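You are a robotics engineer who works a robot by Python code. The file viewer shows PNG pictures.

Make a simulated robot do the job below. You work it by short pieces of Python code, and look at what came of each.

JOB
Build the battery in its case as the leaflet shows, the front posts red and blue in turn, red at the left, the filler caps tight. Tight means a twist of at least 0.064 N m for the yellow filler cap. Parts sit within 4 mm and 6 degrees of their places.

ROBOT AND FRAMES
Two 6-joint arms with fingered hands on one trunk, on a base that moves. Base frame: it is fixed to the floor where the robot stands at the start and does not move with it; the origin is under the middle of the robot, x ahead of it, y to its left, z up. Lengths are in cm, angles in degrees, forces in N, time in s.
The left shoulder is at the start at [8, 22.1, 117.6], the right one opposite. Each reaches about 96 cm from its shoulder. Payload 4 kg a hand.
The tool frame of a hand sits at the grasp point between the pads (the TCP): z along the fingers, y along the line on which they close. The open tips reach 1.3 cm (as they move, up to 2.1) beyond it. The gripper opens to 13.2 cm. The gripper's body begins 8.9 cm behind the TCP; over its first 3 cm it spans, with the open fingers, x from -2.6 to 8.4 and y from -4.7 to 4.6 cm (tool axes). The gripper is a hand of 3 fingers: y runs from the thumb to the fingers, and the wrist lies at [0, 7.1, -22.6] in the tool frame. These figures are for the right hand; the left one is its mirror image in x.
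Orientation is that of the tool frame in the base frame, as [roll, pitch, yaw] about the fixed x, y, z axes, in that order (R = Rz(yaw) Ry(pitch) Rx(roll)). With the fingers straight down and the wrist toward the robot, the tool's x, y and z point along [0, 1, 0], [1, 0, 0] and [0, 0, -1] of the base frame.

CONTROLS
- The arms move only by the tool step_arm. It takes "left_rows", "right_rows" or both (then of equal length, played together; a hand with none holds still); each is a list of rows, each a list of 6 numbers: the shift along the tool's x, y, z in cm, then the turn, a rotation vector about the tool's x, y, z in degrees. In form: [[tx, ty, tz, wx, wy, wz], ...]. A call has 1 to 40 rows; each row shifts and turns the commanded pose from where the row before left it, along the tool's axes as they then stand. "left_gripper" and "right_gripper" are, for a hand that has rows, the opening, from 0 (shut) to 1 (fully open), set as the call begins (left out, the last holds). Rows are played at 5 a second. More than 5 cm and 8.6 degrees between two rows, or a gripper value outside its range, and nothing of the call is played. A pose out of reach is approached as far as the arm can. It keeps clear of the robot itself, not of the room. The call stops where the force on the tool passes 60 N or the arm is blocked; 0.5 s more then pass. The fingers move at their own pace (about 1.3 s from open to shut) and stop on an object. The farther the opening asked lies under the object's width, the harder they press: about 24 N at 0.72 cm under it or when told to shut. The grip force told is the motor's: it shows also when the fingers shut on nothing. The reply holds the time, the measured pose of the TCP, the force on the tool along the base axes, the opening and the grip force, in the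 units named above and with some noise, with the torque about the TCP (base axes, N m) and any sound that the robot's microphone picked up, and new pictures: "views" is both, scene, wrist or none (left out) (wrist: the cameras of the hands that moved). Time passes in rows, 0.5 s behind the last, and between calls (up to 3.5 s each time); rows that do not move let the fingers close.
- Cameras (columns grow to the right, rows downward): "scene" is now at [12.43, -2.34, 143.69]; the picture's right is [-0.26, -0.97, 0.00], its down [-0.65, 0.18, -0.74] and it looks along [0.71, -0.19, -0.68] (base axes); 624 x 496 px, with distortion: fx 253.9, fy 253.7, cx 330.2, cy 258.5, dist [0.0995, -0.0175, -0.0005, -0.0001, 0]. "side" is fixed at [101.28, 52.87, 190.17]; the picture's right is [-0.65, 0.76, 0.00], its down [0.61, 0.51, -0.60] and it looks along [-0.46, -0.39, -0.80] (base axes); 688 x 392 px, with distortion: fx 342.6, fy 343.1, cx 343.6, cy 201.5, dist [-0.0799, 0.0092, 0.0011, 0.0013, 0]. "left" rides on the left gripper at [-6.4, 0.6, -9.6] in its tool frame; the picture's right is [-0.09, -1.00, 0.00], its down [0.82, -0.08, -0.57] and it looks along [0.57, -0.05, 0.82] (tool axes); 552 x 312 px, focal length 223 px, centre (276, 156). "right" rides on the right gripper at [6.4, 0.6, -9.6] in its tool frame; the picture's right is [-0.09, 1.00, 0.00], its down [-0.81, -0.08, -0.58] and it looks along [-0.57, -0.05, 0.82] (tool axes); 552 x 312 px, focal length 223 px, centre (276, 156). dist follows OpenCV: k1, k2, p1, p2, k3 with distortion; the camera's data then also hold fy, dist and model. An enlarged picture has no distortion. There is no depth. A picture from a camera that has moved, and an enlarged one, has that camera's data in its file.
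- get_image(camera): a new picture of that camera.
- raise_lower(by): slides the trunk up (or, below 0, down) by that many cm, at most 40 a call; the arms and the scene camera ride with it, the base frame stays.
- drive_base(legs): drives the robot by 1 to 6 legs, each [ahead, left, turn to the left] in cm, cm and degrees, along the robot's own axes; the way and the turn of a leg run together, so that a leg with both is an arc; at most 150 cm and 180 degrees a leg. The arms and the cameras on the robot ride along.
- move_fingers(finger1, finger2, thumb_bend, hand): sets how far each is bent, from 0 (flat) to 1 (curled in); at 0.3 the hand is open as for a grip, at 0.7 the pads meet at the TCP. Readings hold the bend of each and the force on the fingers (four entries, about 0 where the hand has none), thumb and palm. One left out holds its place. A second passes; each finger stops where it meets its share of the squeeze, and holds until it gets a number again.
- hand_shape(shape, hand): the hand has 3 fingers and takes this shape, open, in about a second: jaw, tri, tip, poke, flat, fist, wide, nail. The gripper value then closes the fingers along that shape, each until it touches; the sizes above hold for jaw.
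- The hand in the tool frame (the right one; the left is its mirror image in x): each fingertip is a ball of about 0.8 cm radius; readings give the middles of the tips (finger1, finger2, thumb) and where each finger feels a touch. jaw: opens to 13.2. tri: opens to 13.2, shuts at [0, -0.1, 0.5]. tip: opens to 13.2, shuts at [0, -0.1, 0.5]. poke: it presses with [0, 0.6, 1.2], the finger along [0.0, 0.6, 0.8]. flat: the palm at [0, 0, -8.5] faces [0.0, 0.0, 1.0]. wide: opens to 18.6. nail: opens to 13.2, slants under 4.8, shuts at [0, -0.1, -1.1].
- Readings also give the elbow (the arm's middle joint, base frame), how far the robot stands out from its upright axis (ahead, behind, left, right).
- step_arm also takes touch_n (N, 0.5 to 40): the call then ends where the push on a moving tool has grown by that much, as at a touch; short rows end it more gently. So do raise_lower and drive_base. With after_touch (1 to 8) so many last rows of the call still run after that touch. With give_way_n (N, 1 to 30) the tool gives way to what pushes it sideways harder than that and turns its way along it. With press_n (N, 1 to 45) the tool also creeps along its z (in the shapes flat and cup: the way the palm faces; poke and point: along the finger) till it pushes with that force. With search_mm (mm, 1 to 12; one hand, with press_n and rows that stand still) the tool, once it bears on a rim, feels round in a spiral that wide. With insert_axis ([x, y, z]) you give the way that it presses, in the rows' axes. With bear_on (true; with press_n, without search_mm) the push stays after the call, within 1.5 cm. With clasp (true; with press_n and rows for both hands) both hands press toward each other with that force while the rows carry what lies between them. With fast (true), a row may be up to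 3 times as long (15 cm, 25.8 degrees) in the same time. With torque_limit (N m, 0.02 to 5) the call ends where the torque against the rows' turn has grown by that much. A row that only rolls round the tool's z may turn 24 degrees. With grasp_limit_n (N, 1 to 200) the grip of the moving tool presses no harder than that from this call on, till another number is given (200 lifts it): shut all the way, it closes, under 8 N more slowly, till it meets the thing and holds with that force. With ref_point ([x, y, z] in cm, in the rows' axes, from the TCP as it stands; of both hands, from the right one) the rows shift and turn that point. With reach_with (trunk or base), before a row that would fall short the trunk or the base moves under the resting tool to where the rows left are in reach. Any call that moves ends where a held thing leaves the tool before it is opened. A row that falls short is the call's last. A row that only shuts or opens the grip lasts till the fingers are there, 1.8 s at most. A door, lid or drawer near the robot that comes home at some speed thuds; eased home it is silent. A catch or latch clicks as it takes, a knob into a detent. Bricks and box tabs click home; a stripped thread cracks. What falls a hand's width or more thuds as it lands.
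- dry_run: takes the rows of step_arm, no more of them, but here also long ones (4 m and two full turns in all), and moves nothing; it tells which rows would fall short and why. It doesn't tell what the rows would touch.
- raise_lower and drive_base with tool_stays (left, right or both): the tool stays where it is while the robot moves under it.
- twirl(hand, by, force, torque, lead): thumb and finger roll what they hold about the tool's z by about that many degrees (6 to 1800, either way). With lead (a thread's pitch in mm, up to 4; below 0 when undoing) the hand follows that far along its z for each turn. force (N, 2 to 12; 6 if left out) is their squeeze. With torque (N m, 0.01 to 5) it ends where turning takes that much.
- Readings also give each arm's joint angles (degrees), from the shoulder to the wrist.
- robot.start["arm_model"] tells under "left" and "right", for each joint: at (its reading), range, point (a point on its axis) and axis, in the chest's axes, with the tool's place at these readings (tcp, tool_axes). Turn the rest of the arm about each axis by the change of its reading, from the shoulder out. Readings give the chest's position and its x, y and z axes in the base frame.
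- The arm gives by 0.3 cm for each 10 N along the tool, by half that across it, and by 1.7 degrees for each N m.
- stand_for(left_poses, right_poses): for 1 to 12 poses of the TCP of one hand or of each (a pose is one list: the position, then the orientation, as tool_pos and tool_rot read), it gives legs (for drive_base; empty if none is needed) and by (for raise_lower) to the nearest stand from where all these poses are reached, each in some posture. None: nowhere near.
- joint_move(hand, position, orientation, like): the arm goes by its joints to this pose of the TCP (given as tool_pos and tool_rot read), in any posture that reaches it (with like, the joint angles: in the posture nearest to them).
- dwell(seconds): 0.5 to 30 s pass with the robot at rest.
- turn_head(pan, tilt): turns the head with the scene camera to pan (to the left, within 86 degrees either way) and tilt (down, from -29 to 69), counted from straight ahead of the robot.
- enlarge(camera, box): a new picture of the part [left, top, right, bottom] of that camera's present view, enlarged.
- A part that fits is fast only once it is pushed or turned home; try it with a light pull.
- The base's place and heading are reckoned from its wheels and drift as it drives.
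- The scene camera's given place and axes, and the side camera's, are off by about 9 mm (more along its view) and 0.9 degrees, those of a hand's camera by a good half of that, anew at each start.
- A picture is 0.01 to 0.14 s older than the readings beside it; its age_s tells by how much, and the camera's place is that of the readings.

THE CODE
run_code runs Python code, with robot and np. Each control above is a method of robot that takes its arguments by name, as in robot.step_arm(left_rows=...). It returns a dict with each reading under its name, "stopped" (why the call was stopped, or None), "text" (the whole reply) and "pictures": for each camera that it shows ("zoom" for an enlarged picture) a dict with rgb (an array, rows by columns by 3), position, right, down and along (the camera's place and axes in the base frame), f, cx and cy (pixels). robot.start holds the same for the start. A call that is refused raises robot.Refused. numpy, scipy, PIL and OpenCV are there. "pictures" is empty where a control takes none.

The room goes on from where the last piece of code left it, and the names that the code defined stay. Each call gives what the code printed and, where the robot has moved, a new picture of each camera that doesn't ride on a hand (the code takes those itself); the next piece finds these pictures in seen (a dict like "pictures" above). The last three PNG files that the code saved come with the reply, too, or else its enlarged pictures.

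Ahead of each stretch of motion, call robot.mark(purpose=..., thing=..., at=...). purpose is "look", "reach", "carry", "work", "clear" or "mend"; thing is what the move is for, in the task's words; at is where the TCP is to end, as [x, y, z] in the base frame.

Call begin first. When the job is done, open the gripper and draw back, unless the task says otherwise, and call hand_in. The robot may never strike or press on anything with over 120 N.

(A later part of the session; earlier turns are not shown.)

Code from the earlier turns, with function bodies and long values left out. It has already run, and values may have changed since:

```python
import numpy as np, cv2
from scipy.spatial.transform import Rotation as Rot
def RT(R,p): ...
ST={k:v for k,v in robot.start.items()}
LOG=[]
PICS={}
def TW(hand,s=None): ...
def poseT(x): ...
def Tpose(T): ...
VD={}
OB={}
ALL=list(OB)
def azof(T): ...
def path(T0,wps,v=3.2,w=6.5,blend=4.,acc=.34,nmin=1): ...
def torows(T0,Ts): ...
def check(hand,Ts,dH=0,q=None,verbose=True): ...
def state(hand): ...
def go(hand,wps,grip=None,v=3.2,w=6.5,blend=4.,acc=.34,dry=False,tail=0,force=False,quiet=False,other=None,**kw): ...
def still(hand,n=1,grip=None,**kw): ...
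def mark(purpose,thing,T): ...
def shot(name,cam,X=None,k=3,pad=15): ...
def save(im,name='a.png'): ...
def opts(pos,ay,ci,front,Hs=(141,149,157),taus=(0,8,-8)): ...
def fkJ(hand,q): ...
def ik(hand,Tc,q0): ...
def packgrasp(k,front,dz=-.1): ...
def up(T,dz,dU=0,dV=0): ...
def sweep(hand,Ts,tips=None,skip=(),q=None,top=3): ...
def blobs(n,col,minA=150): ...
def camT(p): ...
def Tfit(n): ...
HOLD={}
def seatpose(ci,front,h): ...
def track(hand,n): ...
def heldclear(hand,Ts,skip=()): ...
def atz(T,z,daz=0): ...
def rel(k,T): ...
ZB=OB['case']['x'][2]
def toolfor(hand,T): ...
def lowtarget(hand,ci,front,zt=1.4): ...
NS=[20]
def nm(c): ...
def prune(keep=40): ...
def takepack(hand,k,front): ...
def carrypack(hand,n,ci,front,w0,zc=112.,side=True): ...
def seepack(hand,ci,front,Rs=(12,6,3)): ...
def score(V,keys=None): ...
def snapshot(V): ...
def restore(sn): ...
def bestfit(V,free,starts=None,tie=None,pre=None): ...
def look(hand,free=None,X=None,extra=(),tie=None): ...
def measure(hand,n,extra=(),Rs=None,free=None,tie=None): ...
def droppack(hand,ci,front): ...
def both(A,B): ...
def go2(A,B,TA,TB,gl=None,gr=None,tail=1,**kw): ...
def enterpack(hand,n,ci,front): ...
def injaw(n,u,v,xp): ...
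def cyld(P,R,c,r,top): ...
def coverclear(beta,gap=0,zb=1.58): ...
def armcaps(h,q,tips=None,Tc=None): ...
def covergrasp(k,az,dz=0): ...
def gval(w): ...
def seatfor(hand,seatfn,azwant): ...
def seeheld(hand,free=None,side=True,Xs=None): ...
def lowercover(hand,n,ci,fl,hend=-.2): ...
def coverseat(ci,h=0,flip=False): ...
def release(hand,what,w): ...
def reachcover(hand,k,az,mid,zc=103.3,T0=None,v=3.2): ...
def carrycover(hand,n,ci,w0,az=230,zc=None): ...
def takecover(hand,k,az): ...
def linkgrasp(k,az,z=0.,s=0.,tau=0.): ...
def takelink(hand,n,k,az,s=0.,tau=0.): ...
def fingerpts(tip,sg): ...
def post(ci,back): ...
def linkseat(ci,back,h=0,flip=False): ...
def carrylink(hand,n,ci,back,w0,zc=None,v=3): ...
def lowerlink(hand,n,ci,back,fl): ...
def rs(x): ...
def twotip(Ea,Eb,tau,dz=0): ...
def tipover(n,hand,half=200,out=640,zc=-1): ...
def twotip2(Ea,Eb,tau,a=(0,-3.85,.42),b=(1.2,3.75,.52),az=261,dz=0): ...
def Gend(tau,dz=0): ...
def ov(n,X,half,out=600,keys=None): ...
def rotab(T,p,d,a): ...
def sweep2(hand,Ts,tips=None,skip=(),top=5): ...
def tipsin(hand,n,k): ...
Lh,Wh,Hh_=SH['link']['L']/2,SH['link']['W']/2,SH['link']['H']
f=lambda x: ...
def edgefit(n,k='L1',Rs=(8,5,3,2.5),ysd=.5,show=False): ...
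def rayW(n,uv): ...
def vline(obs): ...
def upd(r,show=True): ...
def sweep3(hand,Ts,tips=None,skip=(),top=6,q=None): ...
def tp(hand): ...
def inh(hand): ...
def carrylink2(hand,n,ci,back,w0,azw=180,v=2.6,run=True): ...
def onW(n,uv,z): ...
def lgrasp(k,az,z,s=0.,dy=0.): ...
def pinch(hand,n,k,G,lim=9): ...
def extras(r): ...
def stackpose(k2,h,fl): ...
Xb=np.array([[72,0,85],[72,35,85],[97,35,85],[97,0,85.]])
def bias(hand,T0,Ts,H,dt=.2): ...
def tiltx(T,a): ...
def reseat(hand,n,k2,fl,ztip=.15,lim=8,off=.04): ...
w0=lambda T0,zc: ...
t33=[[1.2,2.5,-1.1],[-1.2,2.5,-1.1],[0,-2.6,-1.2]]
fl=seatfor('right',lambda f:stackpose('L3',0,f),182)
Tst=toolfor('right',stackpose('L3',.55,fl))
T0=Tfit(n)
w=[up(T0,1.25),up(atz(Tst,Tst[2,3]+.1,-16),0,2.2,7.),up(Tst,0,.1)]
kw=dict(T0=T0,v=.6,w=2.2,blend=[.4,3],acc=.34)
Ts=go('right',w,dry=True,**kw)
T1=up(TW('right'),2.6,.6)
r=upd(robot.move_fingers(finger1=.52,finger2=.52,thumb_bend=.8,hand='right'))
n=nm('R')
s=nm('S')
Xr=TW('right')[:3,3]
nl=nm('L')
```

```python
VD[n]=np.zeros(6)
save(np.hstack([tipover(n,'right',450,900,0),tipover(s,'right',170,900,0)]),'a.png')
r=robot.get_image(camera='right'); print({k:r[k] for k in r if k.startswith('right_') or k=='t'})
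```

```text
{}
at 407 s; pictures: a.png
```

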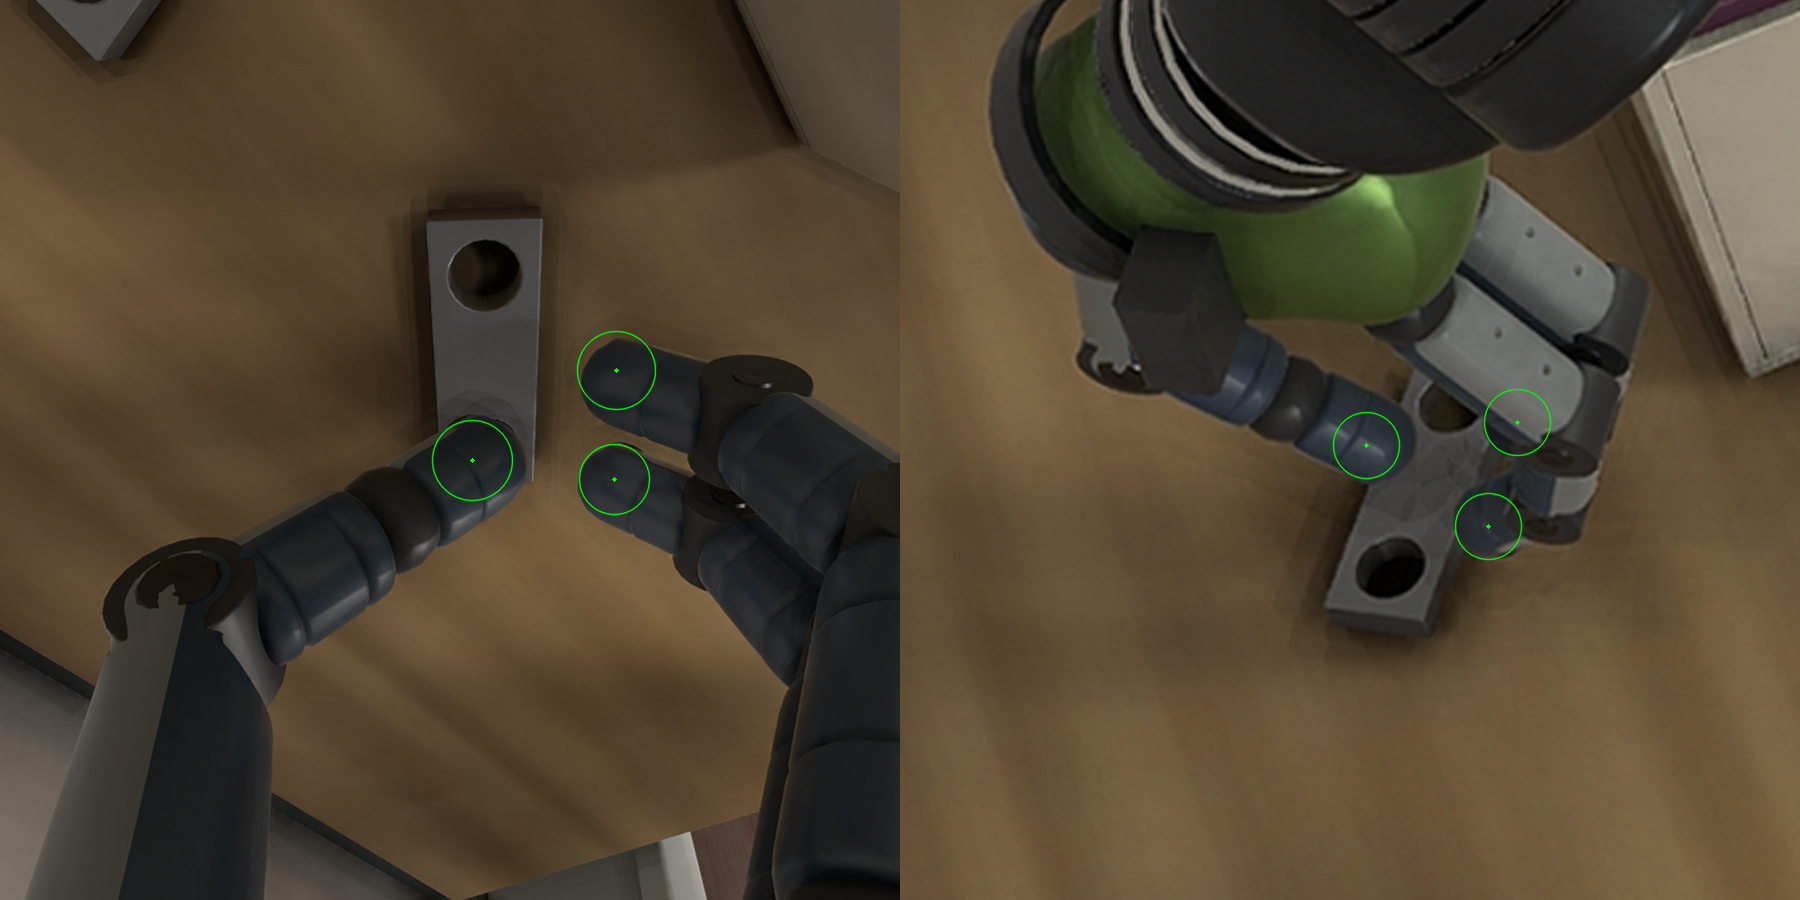

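```python
G=linkgrasp('L2',144,-.8,.05); print(azof(G)); sweep3('right',[up(G,.4),up(G,1.6)],t33,skip=('L2',),top=8)
mark('mend','link',G)
go('right',[up(G,2.4)],grip=gval(3.3),v=.5,w=2.2,tail=2,grasp_limit_n=30,quiet=True); tp('right'); print(ST['right_shape'])
n=look('right',{'L2':[0,1,5]}); print(OB['L2']['x'])
G=linkgrasp('L2',144,-.8,.05); print(Tpose(np.linalg.inv(G)@Tfit(n)))
save(ov(n,OB['L2']['x'][:3]+[0,0,.5],330,900),'a.png')
```

```text
143.12617894953587
  clear [(-0.1, 'f0', 'table', 0), (-0.1, 'f1', 'table', 0), (-0.0, 'f2', 'table', 0), (0.5, 'cam', 'case', 0), (0.6, 'cam', 'C2', 1), (0.9, 'm0', 'table', 0), (0.9, 'm1', 'table', 0), (1.0, 'cam', 'P1', 0)]
right t 409.1 pos [78.15 19.89 86.84] az 142.90 lean [-0.  0.] F [-0.27  0.43 -0.2 ] M [ 0.04 -0.01  0.01] w 3.3 grip 0.0 H 140.97
  tips [[1.2, 2.5, -1.07], [-1.24, 2.43, -1.08], [0.01, -2.63, -1.2]] ff [0.1, 0.0, 0.0] touch-off [None, None, None]
nail
R164 score 103 vd [-0.1   0.01 -0.02  0.07 -0.06  0.02] [('R164', 'L2', 75, 0.27)]
[78.37 19.8  85.25  0.    0.   53.19]
[ 0.13  0.14 -2.31 -0.08  0.11  0.25]
at 409 s; pictures: scene, side, a.png
```

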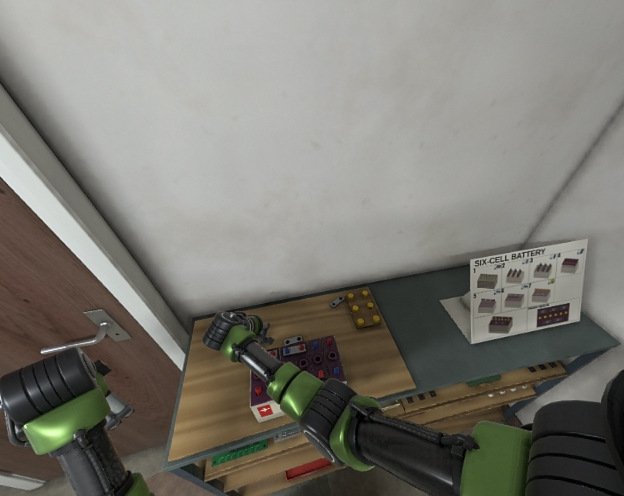

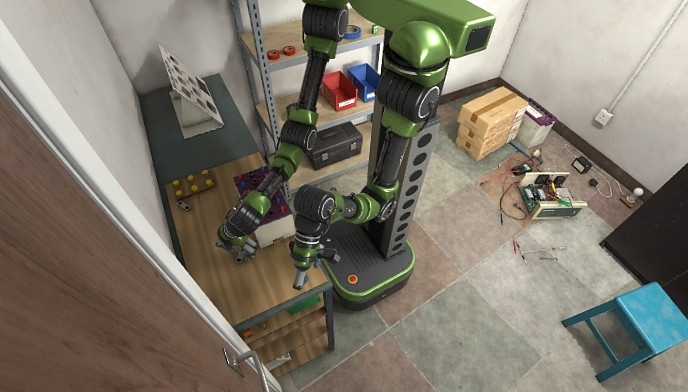

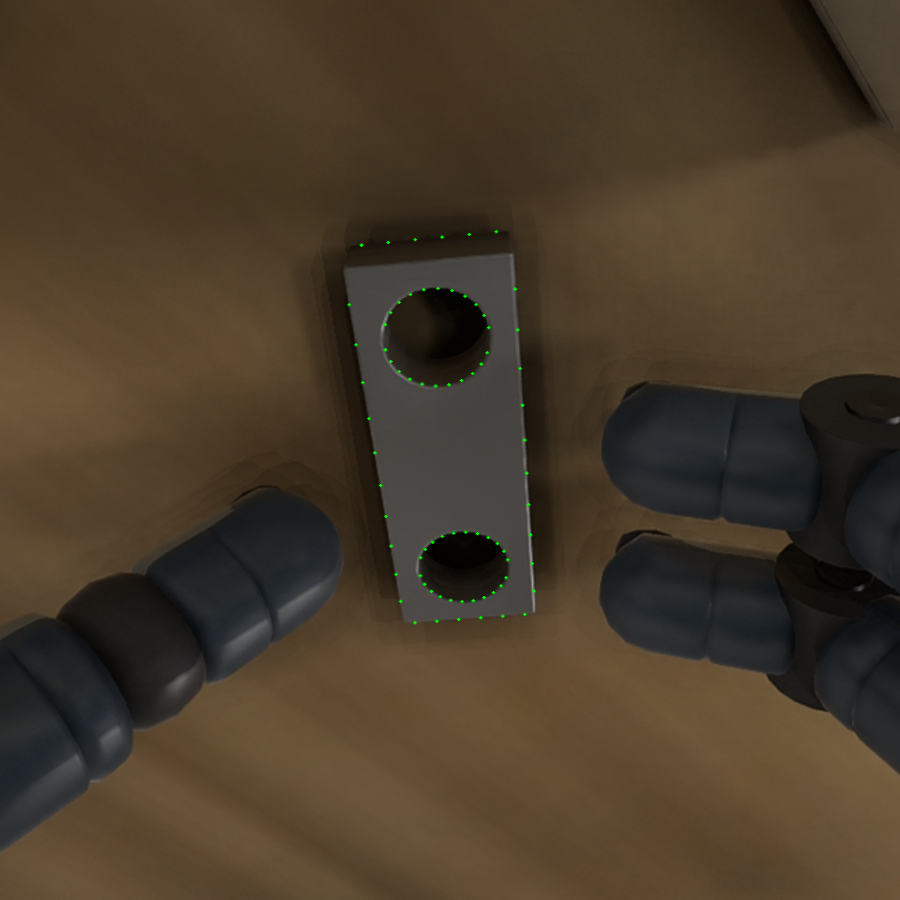

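```python
def pinch(hand,n,k,G,lim=9,press=3):
    h=Tfit(n)[2,3]-G[2,3]
    go(hand,[up(G,h-.4),G],T0=Tfit(n),v=.45,blend=.3,touch_n=2.5,quiet=True); tp(hand)
    still(hand,4,grip=0.,grasp_limit_n=lim,press_n=press); tp(hand)
    n=look(hand,{k:[0,1,2,3,4,5]}); HOLD[hand]=(k,np.linalg.inv(Tfit(n))@poseT(OB[k]['x'])); print('in hand',Tpose(HOLD[hand][1]),tipsin(hand,n,k)[:,2]); return n
n=pinch('right',n,'L2',G,lim=9,press=5); im1=ov(n,OB['L2']['x'][:3]+[0,0,.5],260,900); save(im1,'a.png')
mark('carry','link',[79,8,86])
r=upd(robot.step_arm(right_rows=[[0,0,-.8,0,0,0],[0,0,-.7,0,0,0]])); state('right'); tp('right'); n=inh('right')
save(np.hstack([im1,ov(n,OB['L2']['x'][:3]+[0,0,.5],260,900)]),'a.png')
```

```text
STOPPED: stopped in row 8 (right hand): the force on the tool changed by as much as was asked; the commanded pose now lies on the row's line, as far along as the tool got
right t 411.3 pos [78.47 19.84 84.85] az 142.90 lean [ 0.08 -0.06] F [0.19 0.07 1.8 ] M [-0.05 -0.04  0.03] w 3.31 grip 0.1 H 140.97
  tips [[1.2, 2.5, -1.07], [-1.24, 2.43, -1.08], [-0.01, -2.52, -1.26]] ff [0.0, 0.0, 1.7] touch-off [None, None, [-0.01, 0.04, 1.13]]
right t 413.9 pos [78.53 19.84 84.77] az 142.90 lean [ 0.08 -0.06] F [-0.62 -1.74  4.8 ] M [ 0.   -0.06 -0.01] w 1.92 grip 8.6 H 140.98
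  tips [[1.24, 1.73, -1.16], [-1.24, 1.67, -1.05], [0.02, -1.81, -1.34]] ff [4.2, 4.2, 10.9] touch-off [[-0.13, -0.67, 0.04], [0.0, -0.54, -0.04], [0.02, 0.52, 0.51]]
R165 score 84 vd [-0.05 -0.11 -0.08  0.06 -0.04  0.02] [('R165', 'L2', 68, 0.15)]
in hand [   0.07    0.05   -0.54 -179.84   -0.18  179.79] [0.61 0.51 0.81]
right t 414.9 pos [78.49 19.89 86.02] az 142.90 lean [-0.  0.] F [ 0.91  0.14 -0.2 ] M [-0.01  0.01  0.03] w 1.87 grip 9.2 H 140.96
  tips [[1.24, 1.73, -1.16], [-1.24, 1.67, -1.05], [0.02, -1.81, -1.34]] ff [3.8, 3.6, 6.8] touch-off [[-0.1, -0.66, 0.13], [0.01, -0.55, -0.15], [-0.06, 0.71, 0.21]]
in hand [   0.06    0.07   -0.46 -178.65   -0.55  179.79] t 414.9 tip heights [0.65 0.57 0.93]
at 415 s; pictures: scene, side, a.png
```

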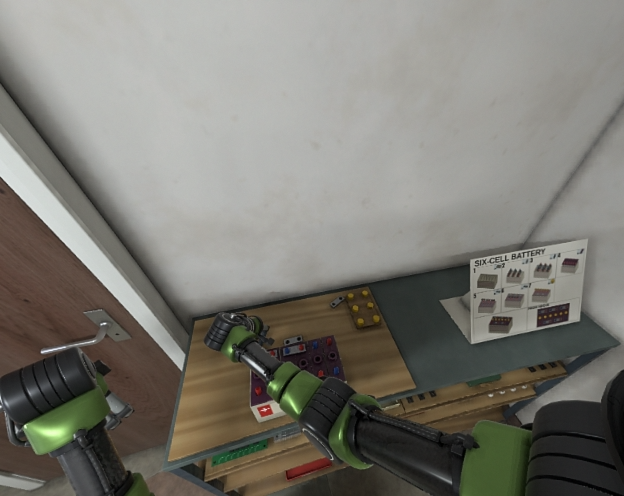

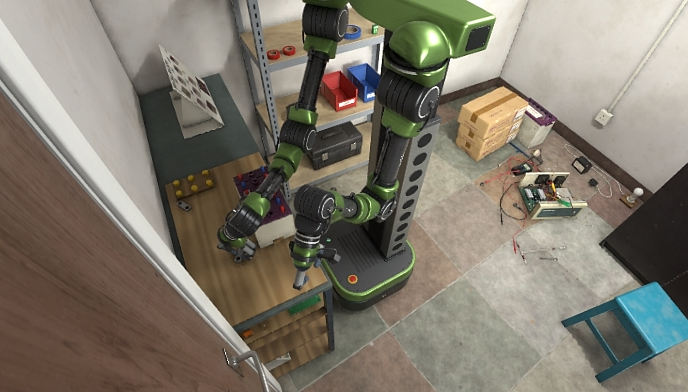

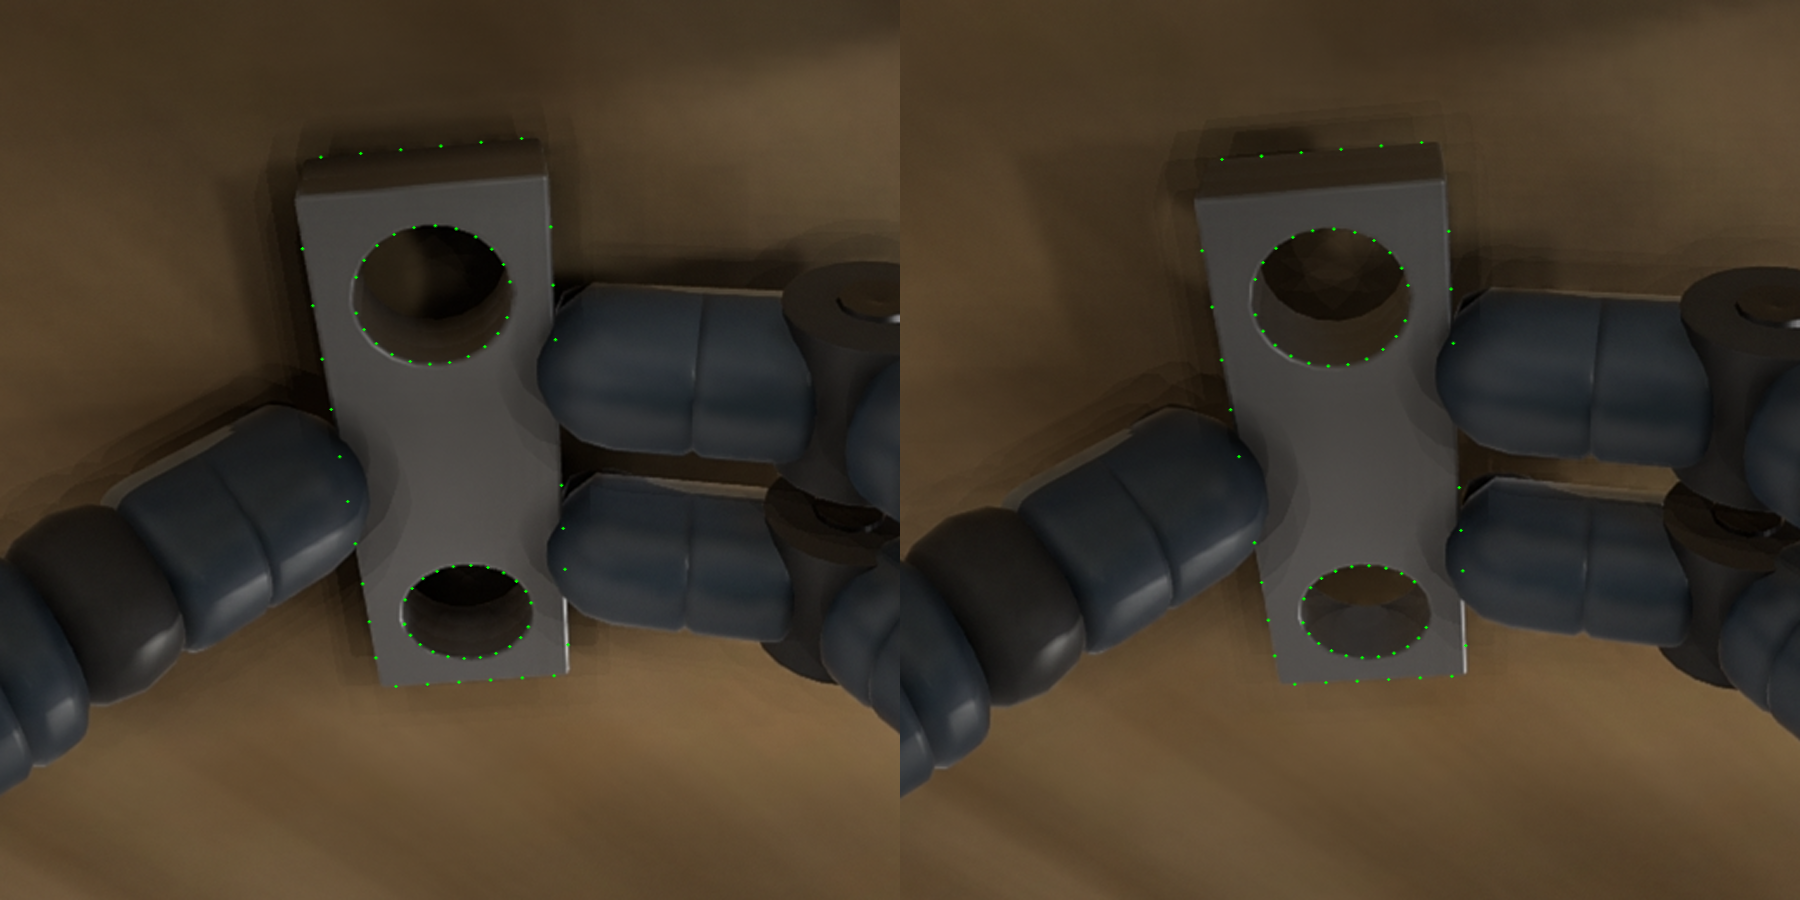

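```python
fl=seatfor('right',lambda f:stackpose('L3',0,f),182); Tst=toolfor('right',stackpose('L3',.55,fl)); T0=Tfit(n); print(azof(Tst))
w=[up(atz(Tst,Tst[2,3]+.1,-16),0,2.0,7.),up(Tst,0,.1)]
kw=dict(T0=T0,v=.6,w=2.2,blend=[3],acc=.25)
Ts=go('right',w,dry=True,**kw); heldclear('right',Ts); sweep3('right',Ts[1:],skip=('L2',),top=7); print(len(Ts))
go('right',w,quiet=True,tail=1,grasp_limit_n=5.5,**kw); tp('right'); n=inh('right')
bestfit({n:ALL},{'L2':[0,1,2,3,4,5],'L3':[0,1,5]}); HOLD['right']=('L2',np.linalg.inv(Tfit(n))@poseT(OB['L2']['x'])); print(OB['L3']['x'],rel('L2',stackpose('L3',0,fl)))
save(ov(n,OB['L2']['x'][:3]+[0,0,.5],330,900),'a.png')
```

```text
181.65075884818143
  check right n 25 err 0.00@24 margin 18.6 elbow z 106 step 3 end [ -24.   18.   82.  -17.  -62. -153.]
  held [(0.5, 'L3', 24), (4.4, 'case', 0), (5.0, 'P2', 0), (5.6, 'P1', 1)]
  clear [(0.3, 'f0', 'L3', 19), (0.3, 'f1', 'L3', 18), (0.8, 'cam', 'case', 0), (0.8, 'f2', 'L3', 23), (1.0, 'cam', 'C2', 0), (1.0, 'g1', 'case', 23), (1.1, 'f1', 'table', 0)]
25
STOPPED: stopped in row 14 (right hand): the held thing left the tool; the commanded pose is now the measured one
left t 418.1 pos [ 62.99  45.88 104.74] az 222.10 lean [0.22 0.06] F [ 0.14  1.02 -0.6 ] M [ 0.04 -0.    0.01] w 3.24 grip 0.1 H 140.97
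right t 418.1 pos [80.89 14.49 86.27] az 165.88 lean [1.7  0.19] F [-0.61  0.19 -0.1 ] M [-0.    0.04 -0.05] w 0.59 grip 0.0 H 140.97
Traceback (most recent call last):
  File "code179", line 5, in <module>
    go('right',w,quiet=True,tail=1,grasp_limit_n=5.5,**kw); tp('right'); n=inh('right')
    ~~^^^^^^^^^^^^^^^^^^^^^^^^^^^^^^^^^^^^^^^^^^^^^^^^^^^^
  File "code141", line 8, in upd
    if 'passed its limit' in s_ or 'blocked' in s_ or 'left the tool' in s_: state('left'); state('right'); raise RuntimeError(s_)
                                                                                                            ^^^^^^^^^^^^^^^^^^^^^^
RuntimeError: stopped in row 14 (right hand): the held thing left the tool; the commanded pose is now the measured one
at 418 s; pictures: scene, side
```

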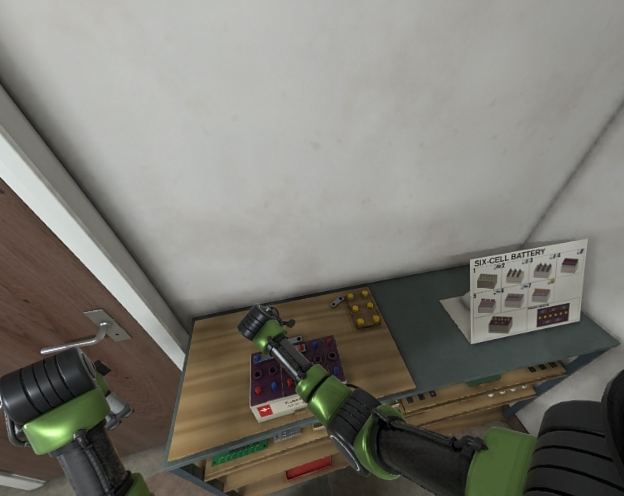

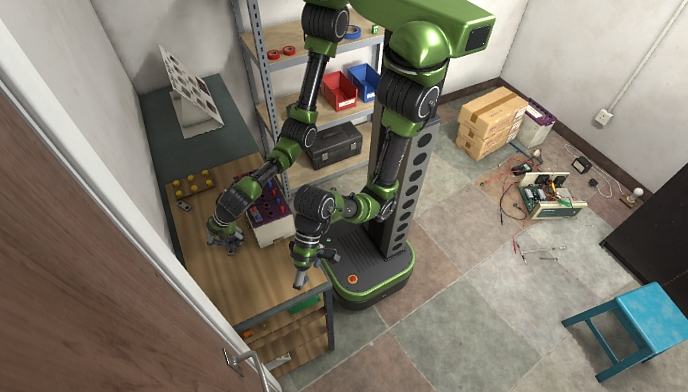

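```python
HOLD.pop('right',None); tp('right')
n=nm('R'); shot(n,'right'); s=nm('S'); shot(s,'side',Xb,6,4); VD[n]=np.zeros(6)
save(cv2.resize(PICS[n]['rgb'],None,fx=.8,fy=.8),'a.png'); save(PICS[s]['rgb'],'b.png')
```

```text
tips [[1.17, 0.99, -1.13], [-1.21, 1.09, -1.13], [0.05, -1.17, -1.2]] ff [0.0, 0.0, 0.0] touch-off [None, None, None]
at 418 s; pictures: a.png, b.png
```

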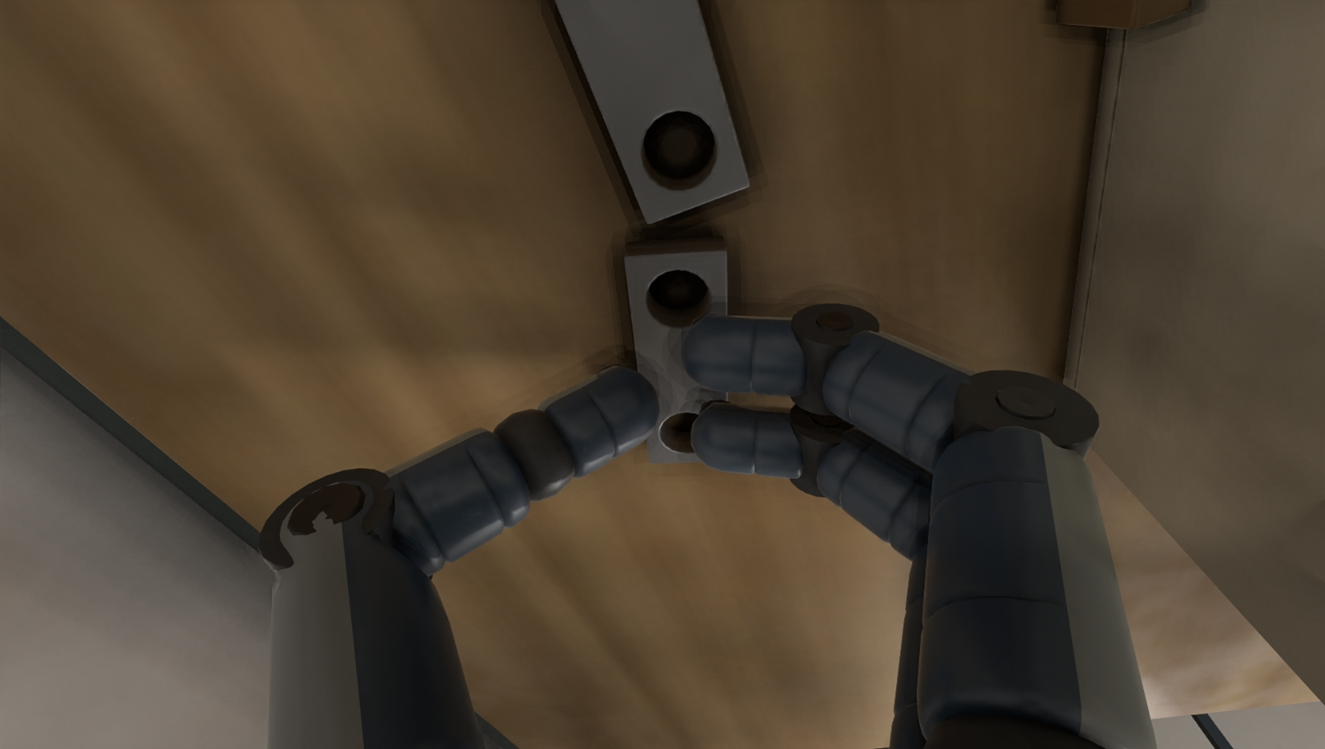

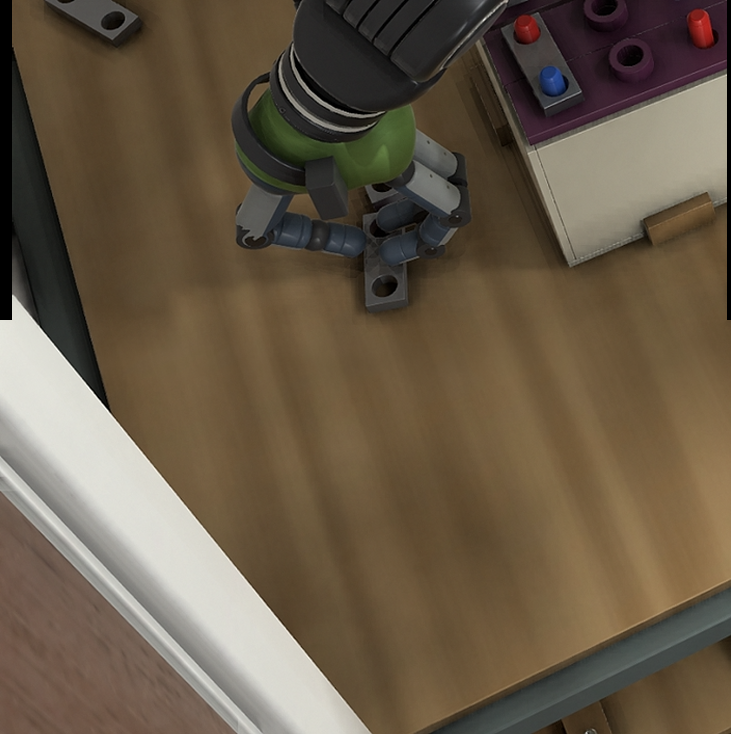

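```python
a=onW(n,(678/.8,297/.8),ZB+.83); e1,e2=onW(n,(625/.8,257/.8),ZB+.83),onW(n,(727/.8,250/.8),ZB+.83); d=(e2-e1)[:2]; ax=np.degrees(np.arctan2(d[1],d[0]))+90; u=np.array([np.cos(np.radians(ax)),np.sin(np.radians(ax))]); u*=np.sign(u@(a-(e1+e2)/2)[:2])
OB['L2']['x']=np.array([*(a[:2]+2*u),ZB,0,0,ax]); bestfit({m:ALL for m in (n,s)},{k:[0,1,5] for k in ('L2','L3')}); print(OB['L2']['x'],OB['L3']['x'])
G=linkgrasp('L2',165,-.8,0); print(azof(G)); sweep3('right',[up(G,.4),up(G,1.6)],t33,skip=('L2',),top=9)
mark('mend','link',G)
go('right',[up(G,2.2)],grip=gval(3.3),T0=Tfit(n),v=.4,w=2.2,tail=2,grasp_limit_n=30,quiet=True); tp('right')
n=look('right',{'L2':[0,1,5],'L3':[0,1,5]}); print(OB['L2']['x'],OB['L3']['x'])
G=linkgrasp('L2',165,-.8,0); print(Tpose(np.linalg.inv(G)@Tfit(n)))
save(ov(n,OB['L2']['x'][:3]+[0,0,.5],400,900),'a.png')
```

```text
R167 score 316 vd [ 0.01 -0.05 -0.03  0.02  0.05 -0.  ] [('R167', 'L2', 38, 0.28), ('R167', 'L3', 37, 0.2), ('S168', 'L2', 46, 0.23), ('S168', 'L3', 4, 0.2)]
[ 80.52  14.9   85.25   0.     0.   254.73] [79.05  8.01 85.25  0.    0.   91.95]
164.73202556747844
  clear [(-0.1, 'f0', 'table', 0), (-0.1, 'f1', 'table', 0), (-0.0, 'f2', 'table', 0), (0.9, 'm0', 'table', 0), (0.9, 'm1', 'table', 0), (1.0, 'm2', 'table', 0), (1.8, 'g0', 'case', 0), (1.9, 'm0', 'case', 0)]
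right t 419.5 pos [80.49 15.   86.63] az 164.70 lean [0.45 0.5 ] F [-0.12 -0.8   0.5 ] M [ 0.02  0.02 -0.03] w 3.28 grip 0.1 H 140.97
  tips [[1.2, 2.41, -1.19], [-1.18, 2.52, -1.09], [0.03, -2.62, -1.21]] ff [0.1, 0.0, 0.1] touch-off [None, None, None]
R169 score 115 vd [-0.03 -0.05  0.09  0.02 -0.02 -0.  ] [('R169', 'L2', 75, 0.2), ('R169', 'L3', 34, 0.27)]
[ 80.49  14.82  85.25   0.     0.   254.99] [79.04  7.93 85.25  0.    0.   92.05]
[-0.05 -0.03 -2.22  0.27 -0.4   0.2 ]
at 420 s; pictures: scene, side, a.png
```

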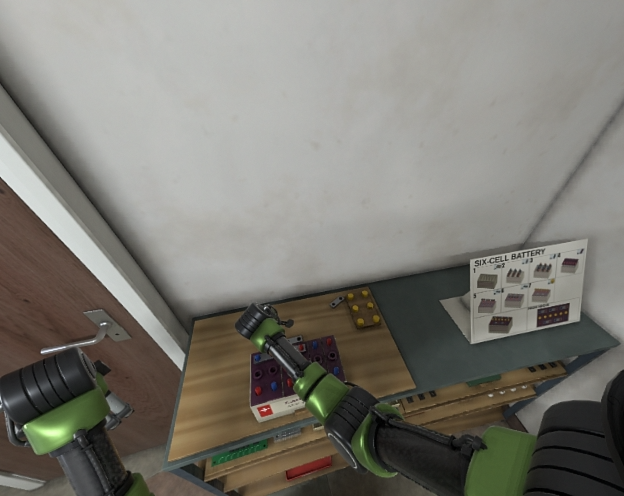

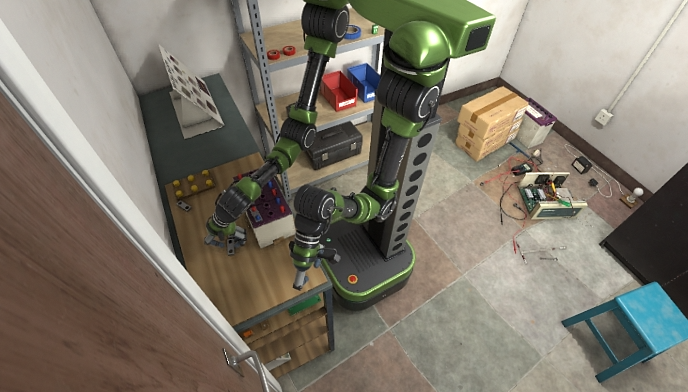

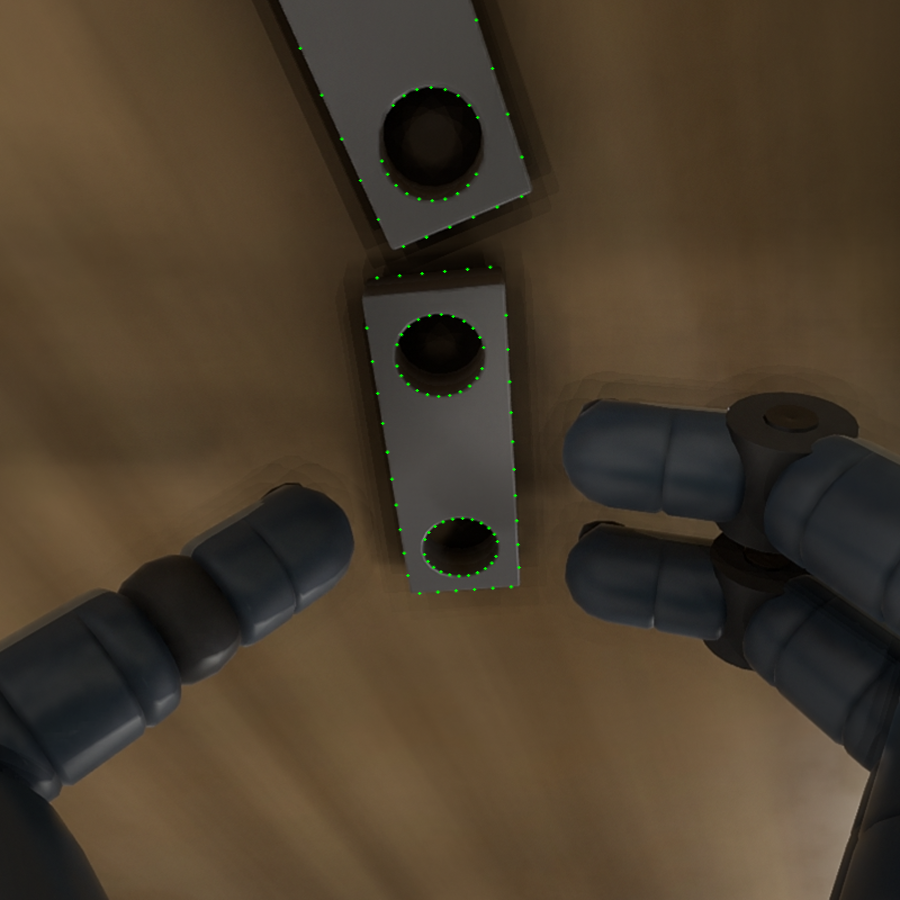

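```python
def stackpose(k2,h,fl,sx=0.):
    x=OB[k2]['x'].copy(); x[2]=ZB+Hh_+h; T=poseT(x)@RT(np.eye(3),[sx,0,0]); return T@RT(Rot.from_euler('z',180*fl,degrees=True).as_matrix(),[0,0,0])
def hop(hand,n,S,lift=1.5,step=1.7):
    "straight up, across and down onto the pose S of the held link, in few rows"
    T0=Tfit(n); T1=toolfor(hand,S); A_=up(T0,lift); B_=atz(T1,A_[2,3]-.05)
    Ts=[up(T0,.8),A_]+path(A_,[B_],v=step,w=6,acc=.5)+[up(T1,.1),up(T1,-.15)]
    check(hand,Ts); sweep3(hand,Ts[1:-1],skip=(HOLD[hand][0],),top=6); mark('carry','link',T1)
    r=upd(robot.step_arm(**{hand+'_rows':torows(T0,Ts)})); extras(r); state(hand); tp(hand)
n=pinch('right',n,'L2',G,lim=7,press=3)
fl=seatfor('right',lambda f:stackpose('L3',0,f),182); SX=1.2
hop('right',n,stackpose('L3',0,fl,SX))
n=nm('R'); shot(n,'right'); OB['L2']['x']=Tpose(stackpose('L3',0,fl,SX)); bestfit({n:ALL},{'L2':[0,1,2,3,4,5],'L3':[0,1,5]}); HOLD['right']=('L2',np.linalg.inv(Tfit(n))@poseT(OB['L2']['x']))
print(rel('L2',stackpose('L3',0,fl,SX)),tipsin('right',n,'L2')[:,2],OB['L3']['x'])
save(ov(n,OB['L2']['x'][:3]+[0,0,.5],330,900),'a.png')
```

```text
STOPPED: stopped in row 7 (right hand): the force on the tool changed by as much as was asked; the commanded pose now lies on the row's line, as far along as the tool got
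right t 421.5 pos [80.47 14.97 84.79] az 164.70 lean [-0.22 -0.04] F [-0.7 -0.7  0.7] M [ 0.   -0.03 -0.03] w 3.33 grip 0.1 H 140.96
  tips [[1.2, 2.41, -1.19], [-1.18, 2.52, -1.09], [-0.05, -2.5, -1.18]] ff [0.0, 0.0, 1.1] touch-off [None, None, [-0.03, 0.06, 0.99]]
right t 423.9 pos [80.45 15.01 84.74] az 164.70 lean [-0.19  0.05] F [ 1.46 -0.73  3.  ] M [ 0.01 -0.01 -0.01] w 1.88 grip 7.1 H 140.97
  tips [[1.17, 1.72, -1.09], [-1.17, 1.57, -1.09], [-0.01, -1.82, -1.29]] ff [3.1, 2.8, 8.0] touch-off [[-0.09, -0.68, 0.05], [0.01, -0.39, -0.03], [-0.04, 0.58, 0.36]]
R170 score 100 vd [-0.07 -0.06 -0.14  0.04  0.03 -0.01] [('R170', 'L2', 67, 0.14)]
in hand [   0.03    0.03   -0.47 -179.69    0.06   -0.26] [0.63 0.63 0.81]
  check right n 9 err 0.00@8 margin 19.2 elbow z 107 step 6 end [ -25.   19.   79.  -17.  -62. -152.]
  clear [(-0.0, 'f1', 'L3', 6), (0.1, 'f0', 'L3', 6), (0.3, 'f2', 'L3', 6), (0.7, 'f0', 'table', 6), (0.7, 'f1', 'table', 6), (0.9, 'f2', 'table', 6)]
right t 426.0 pos [79.04  9.28 85.66] az 181.70 lean [-0.2   0.09] F [-0.96  0.27  4.8 ] M [ 0.06 -0.03 -0.01] w 1.92 grip 7.1 H 141.09
  tips [[1.17, 1.72, -1.09], [-1.17, 1.57, -1.09], [-0.01, -1.82, -1.29]] ff [3.9, 3.8, 6.7] touch-off [[-0.07, -0.63, 0.07], [-0.03, -0.51, 0.08], [-0.07, 0.71, 0.09]]
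R171 score 81 vd [-0.02 -0.02  0.02  0.   -0.01 -0.01] [('R171', 'L2', 68, 0.19), ('R171', 'L3', 21, 0.3)]
[-0.02 -0.08  0.15  0.4  -0.12  0.03] [0.57 0.57 0.73] [79.04  7.99 85.25  0.    0.   92.09]
at 426 s; pictures: scene, side, a.png
```

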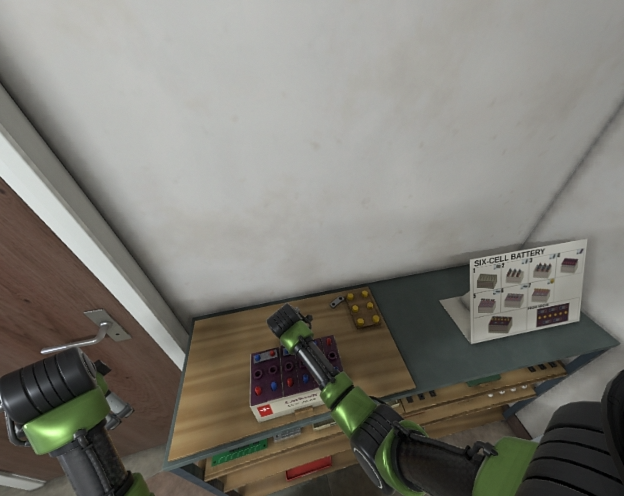

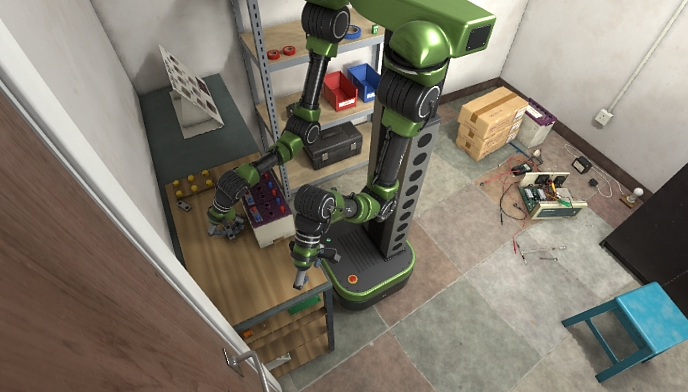

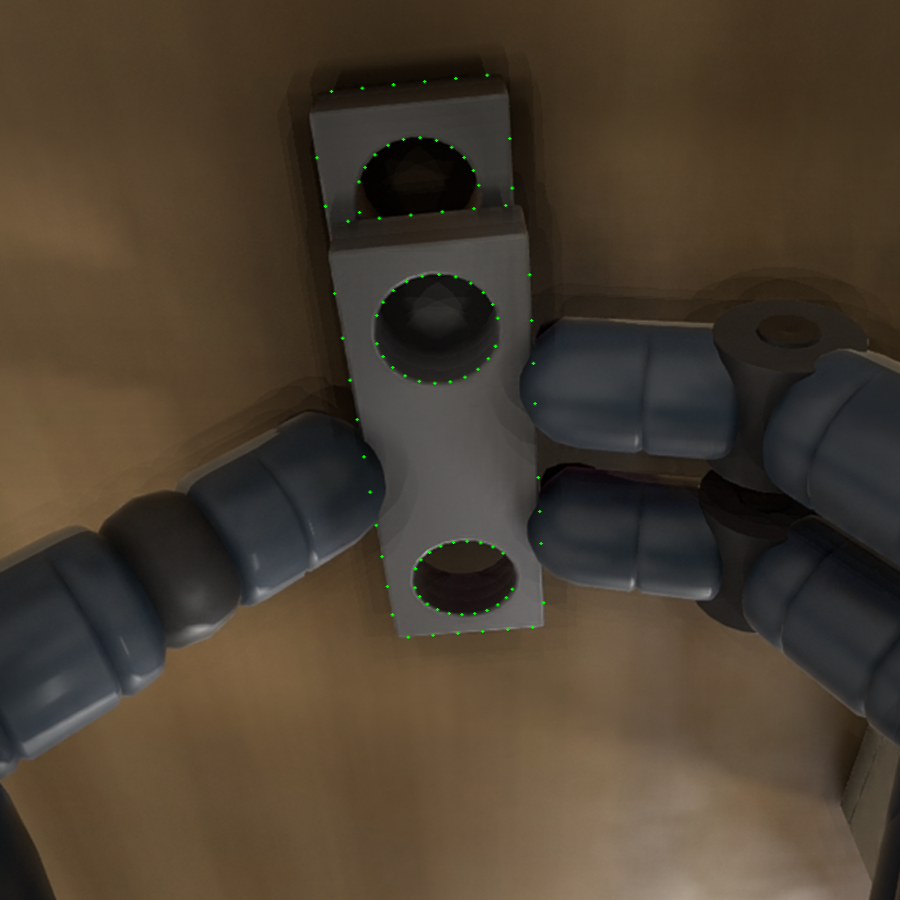

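```python
def deepen(hand,d=.72,lift=1.8,dU=.3):
    k=HOLD[hand][0]; mark('work','link',up(TW(hand),-d))
    r=upd(robot.step_arm(**{hand+'_rows':[[0,0,d/3,0,0,0]]*3},touch_n=15)); state(hand); tp(hand)
    mark('carry','link',up(TW(hand),lift,dU))
    go(hand,[up(TW(hand),lift,dU)],v=.7,quiet=True,grasp_limit_n=8); tp(hand)
    Tk,G=HOLD[hand]; G=G.copy(); G[2,3]-=.5; HOLD[hand]=(k,G); return inh(hand)
n=deepen('right')
bestfit({n:ALL},{'L2':[0,1,2,3,4,5],'L3':[0,1,5]}); HOLD['right']=('L2',np.linalg.inv(Tfit(n))@poseT(OB['L2']['x'])); print(OB['L3']['x'])
save(ov(n,OB['L2']['x'][:3]+[0,0,.5],330,900),'a.png')
w0=lambda T0,zc:[up(atz(T0,zc-.3),0,.3,-3)]
carrylink2('right',n,5,True,w0,v=1.7,run=False)
```

```text
right t 427.1 pos [79.05  9.31 85.06] az 181.80 lean [-0.1  0.1] F [-1.62 -0.52  8.6 ] M [ 0.   -0.01  0.02] w 1.98 grip 6.5 H 141.08
  tips [[1.16, 1.72, -1.27], [-1.2, 1.7, -1.33], [-0.01, -1.82, -1.29]] ff [3.9, 4.5, 6.5] touch-off [[-0.09, -0.65, 0.16], [0.03, -0.63, -0.03], [0.0, 0.74, 0.05]]
right t 428.4 pos [79.46  9.23 86.31] az 181.60 lean [-0.3  -0.01] F [0.29 0.65 0.5 ] M [-0.01 -0.    0.02] w 1.74 grip 8.3 H 140.99
  tips [[1.13, 1.64, -1.07], [-1.17, 1.72, -1.08], [0.01, -1.75, -1.24]] ff [3.0, 2.9, 5.9] touch-off [[-0.03, -0.69, -0.07], [-0.02, -0.68, -0.05], [-0.03, 0.58, 0.04]]
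in hand [   0.05    0.01   -0.97 -178.81    0.86   -0.18] t 428.4 tip heights [0.12 0.17 0.24]
R172 score 87 vd [-0.07 -0.04  0.06  0.   -0.04 -0.02] [('R172', 'L2', 74, 0.25), ('R172', 'L3', 29, 0.29)]
[79.18  8.08 85.25  0.    0.   91.4 ]
  check right n 20 err 0.00@19 margin 9.2 elbow z 104 step 4 end [ -20.    6.  123.  -13.  -92. -163.]
  held [(0.7, 'P4', 19), (0.8, 'P6', 19), (1.4, 'L3', 0), (2.0, 'P5', 15)]
  clear [(0.6, 'f0', 'P6', 17), (0.6, 'f1', 'P4', 17), (1.3, 'f0', 'P4', 13), (1.3, 'f2', 'P4', 17), (1.3, 'f2', 'P6', 17), (1.3, 'g1', 'case', 0), (1.4, 'm1', 'case', 0)]
  arms (np.float64(27.1), 'upper', 'upper', 0)
at 428 s; pictures: scene, side, a.png
```

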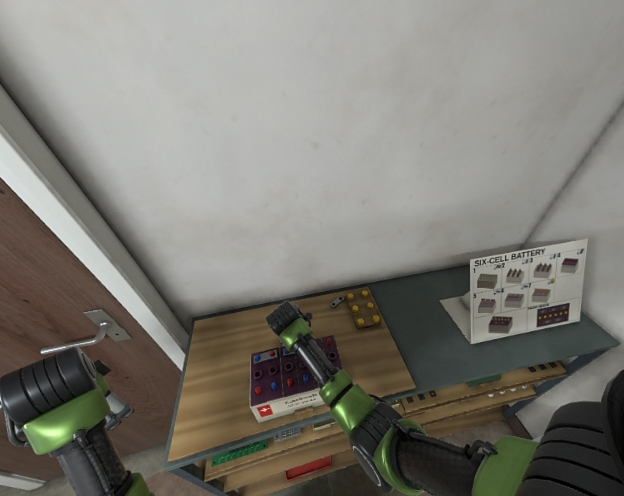

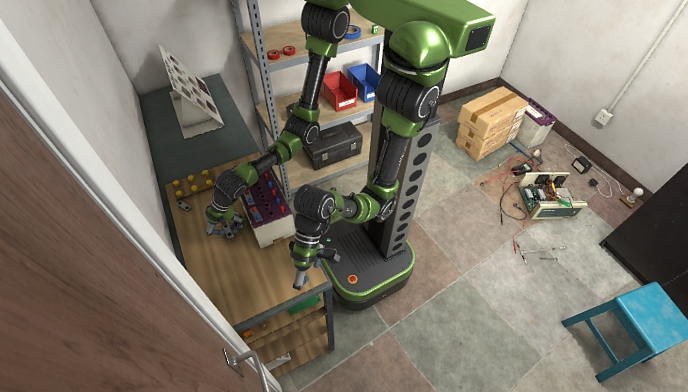

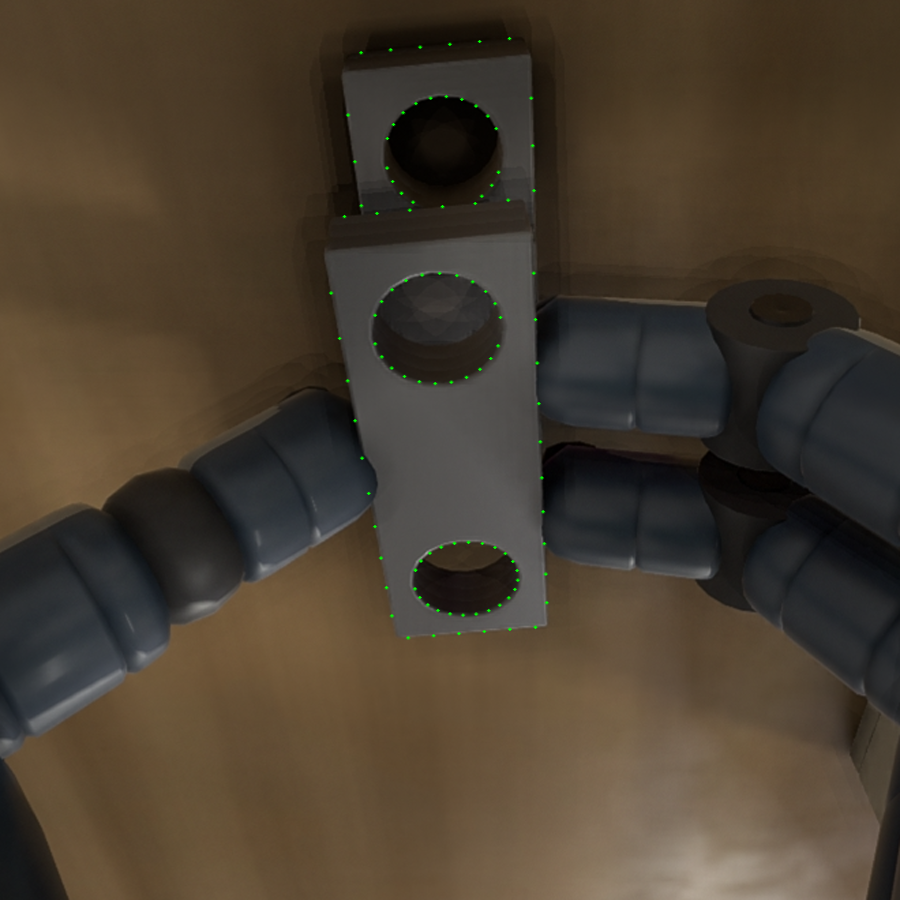

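```python
print('spacing',np.linalg.norm(post(5,True)-post(6,True)))
n,fl=carrylink2('right',n,5,True,w0,v=1.7)
s='S%d'%NS[0]; X=linkseat(5,True,2.5,fl)[:3,3]
save(np.hstack([ov(n,X,330,900),ov(s,X,120,900)]),'a.png')
```

```text
spacing 4.215253049931992
  check right n 20 err 0.00@19 margin 9.2 elbow z 104 step 4 end [ -20.    6.  123.  -13.  -92. -163.]
  held [(0.7, 'P4', 19), (0.8, 'P6', 19), (1.4, 'L3', 0), (2.0, 'P5', 15)]
  clear [(0.6, 'f0', 'P6', 17), (0.6, 'f1', 'P4', 17), (1.3, 'f0', 'P4', 13), (1.3, 'f2', 'P4', 17), (1.3, 'f2', 'P6', 17), (1.3, 'g1', 'case', 0), (1.4, 'm1', 'case', 0)]
  arms (np.float64(27.1), 'upper', 'upper', 0)
right t 432.8 pos [68.18 -0.29 99.96] az 179.02 lean [-1.49  0.63] F [-0.48  0.14 -1.4 ] M [-0.    0.01  0.  ] w 1.74 grip 7.8 H 140.99
  tips [[1.13, 1.64, -1.07], [-1.17, 1.72, -1.08], [0.01, -1.75, -1.24]] ff [3.1, 2.9, 5.9] touch-off [[-0.04, -0.6, -0.01], [-0.07, -0.71, -0.04], [-0.06, 0.52, 0.01]]
R173 score 1086 vd [-0.08  0.02  0.02  0.09 -0.1   0.04] [('R173', 'L2', 75, 0.3), ('S174', 'L2', 75, 0.15)]
slip [-0.02  0.01 -0.04  0.15  0.1   0.01]
to seat [ 0.2  -0.12  2.74 -0.24 -0.16  0.12] [0.16 0.21 0.27]
at 433 s; pictures: scene, side, a.png
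```

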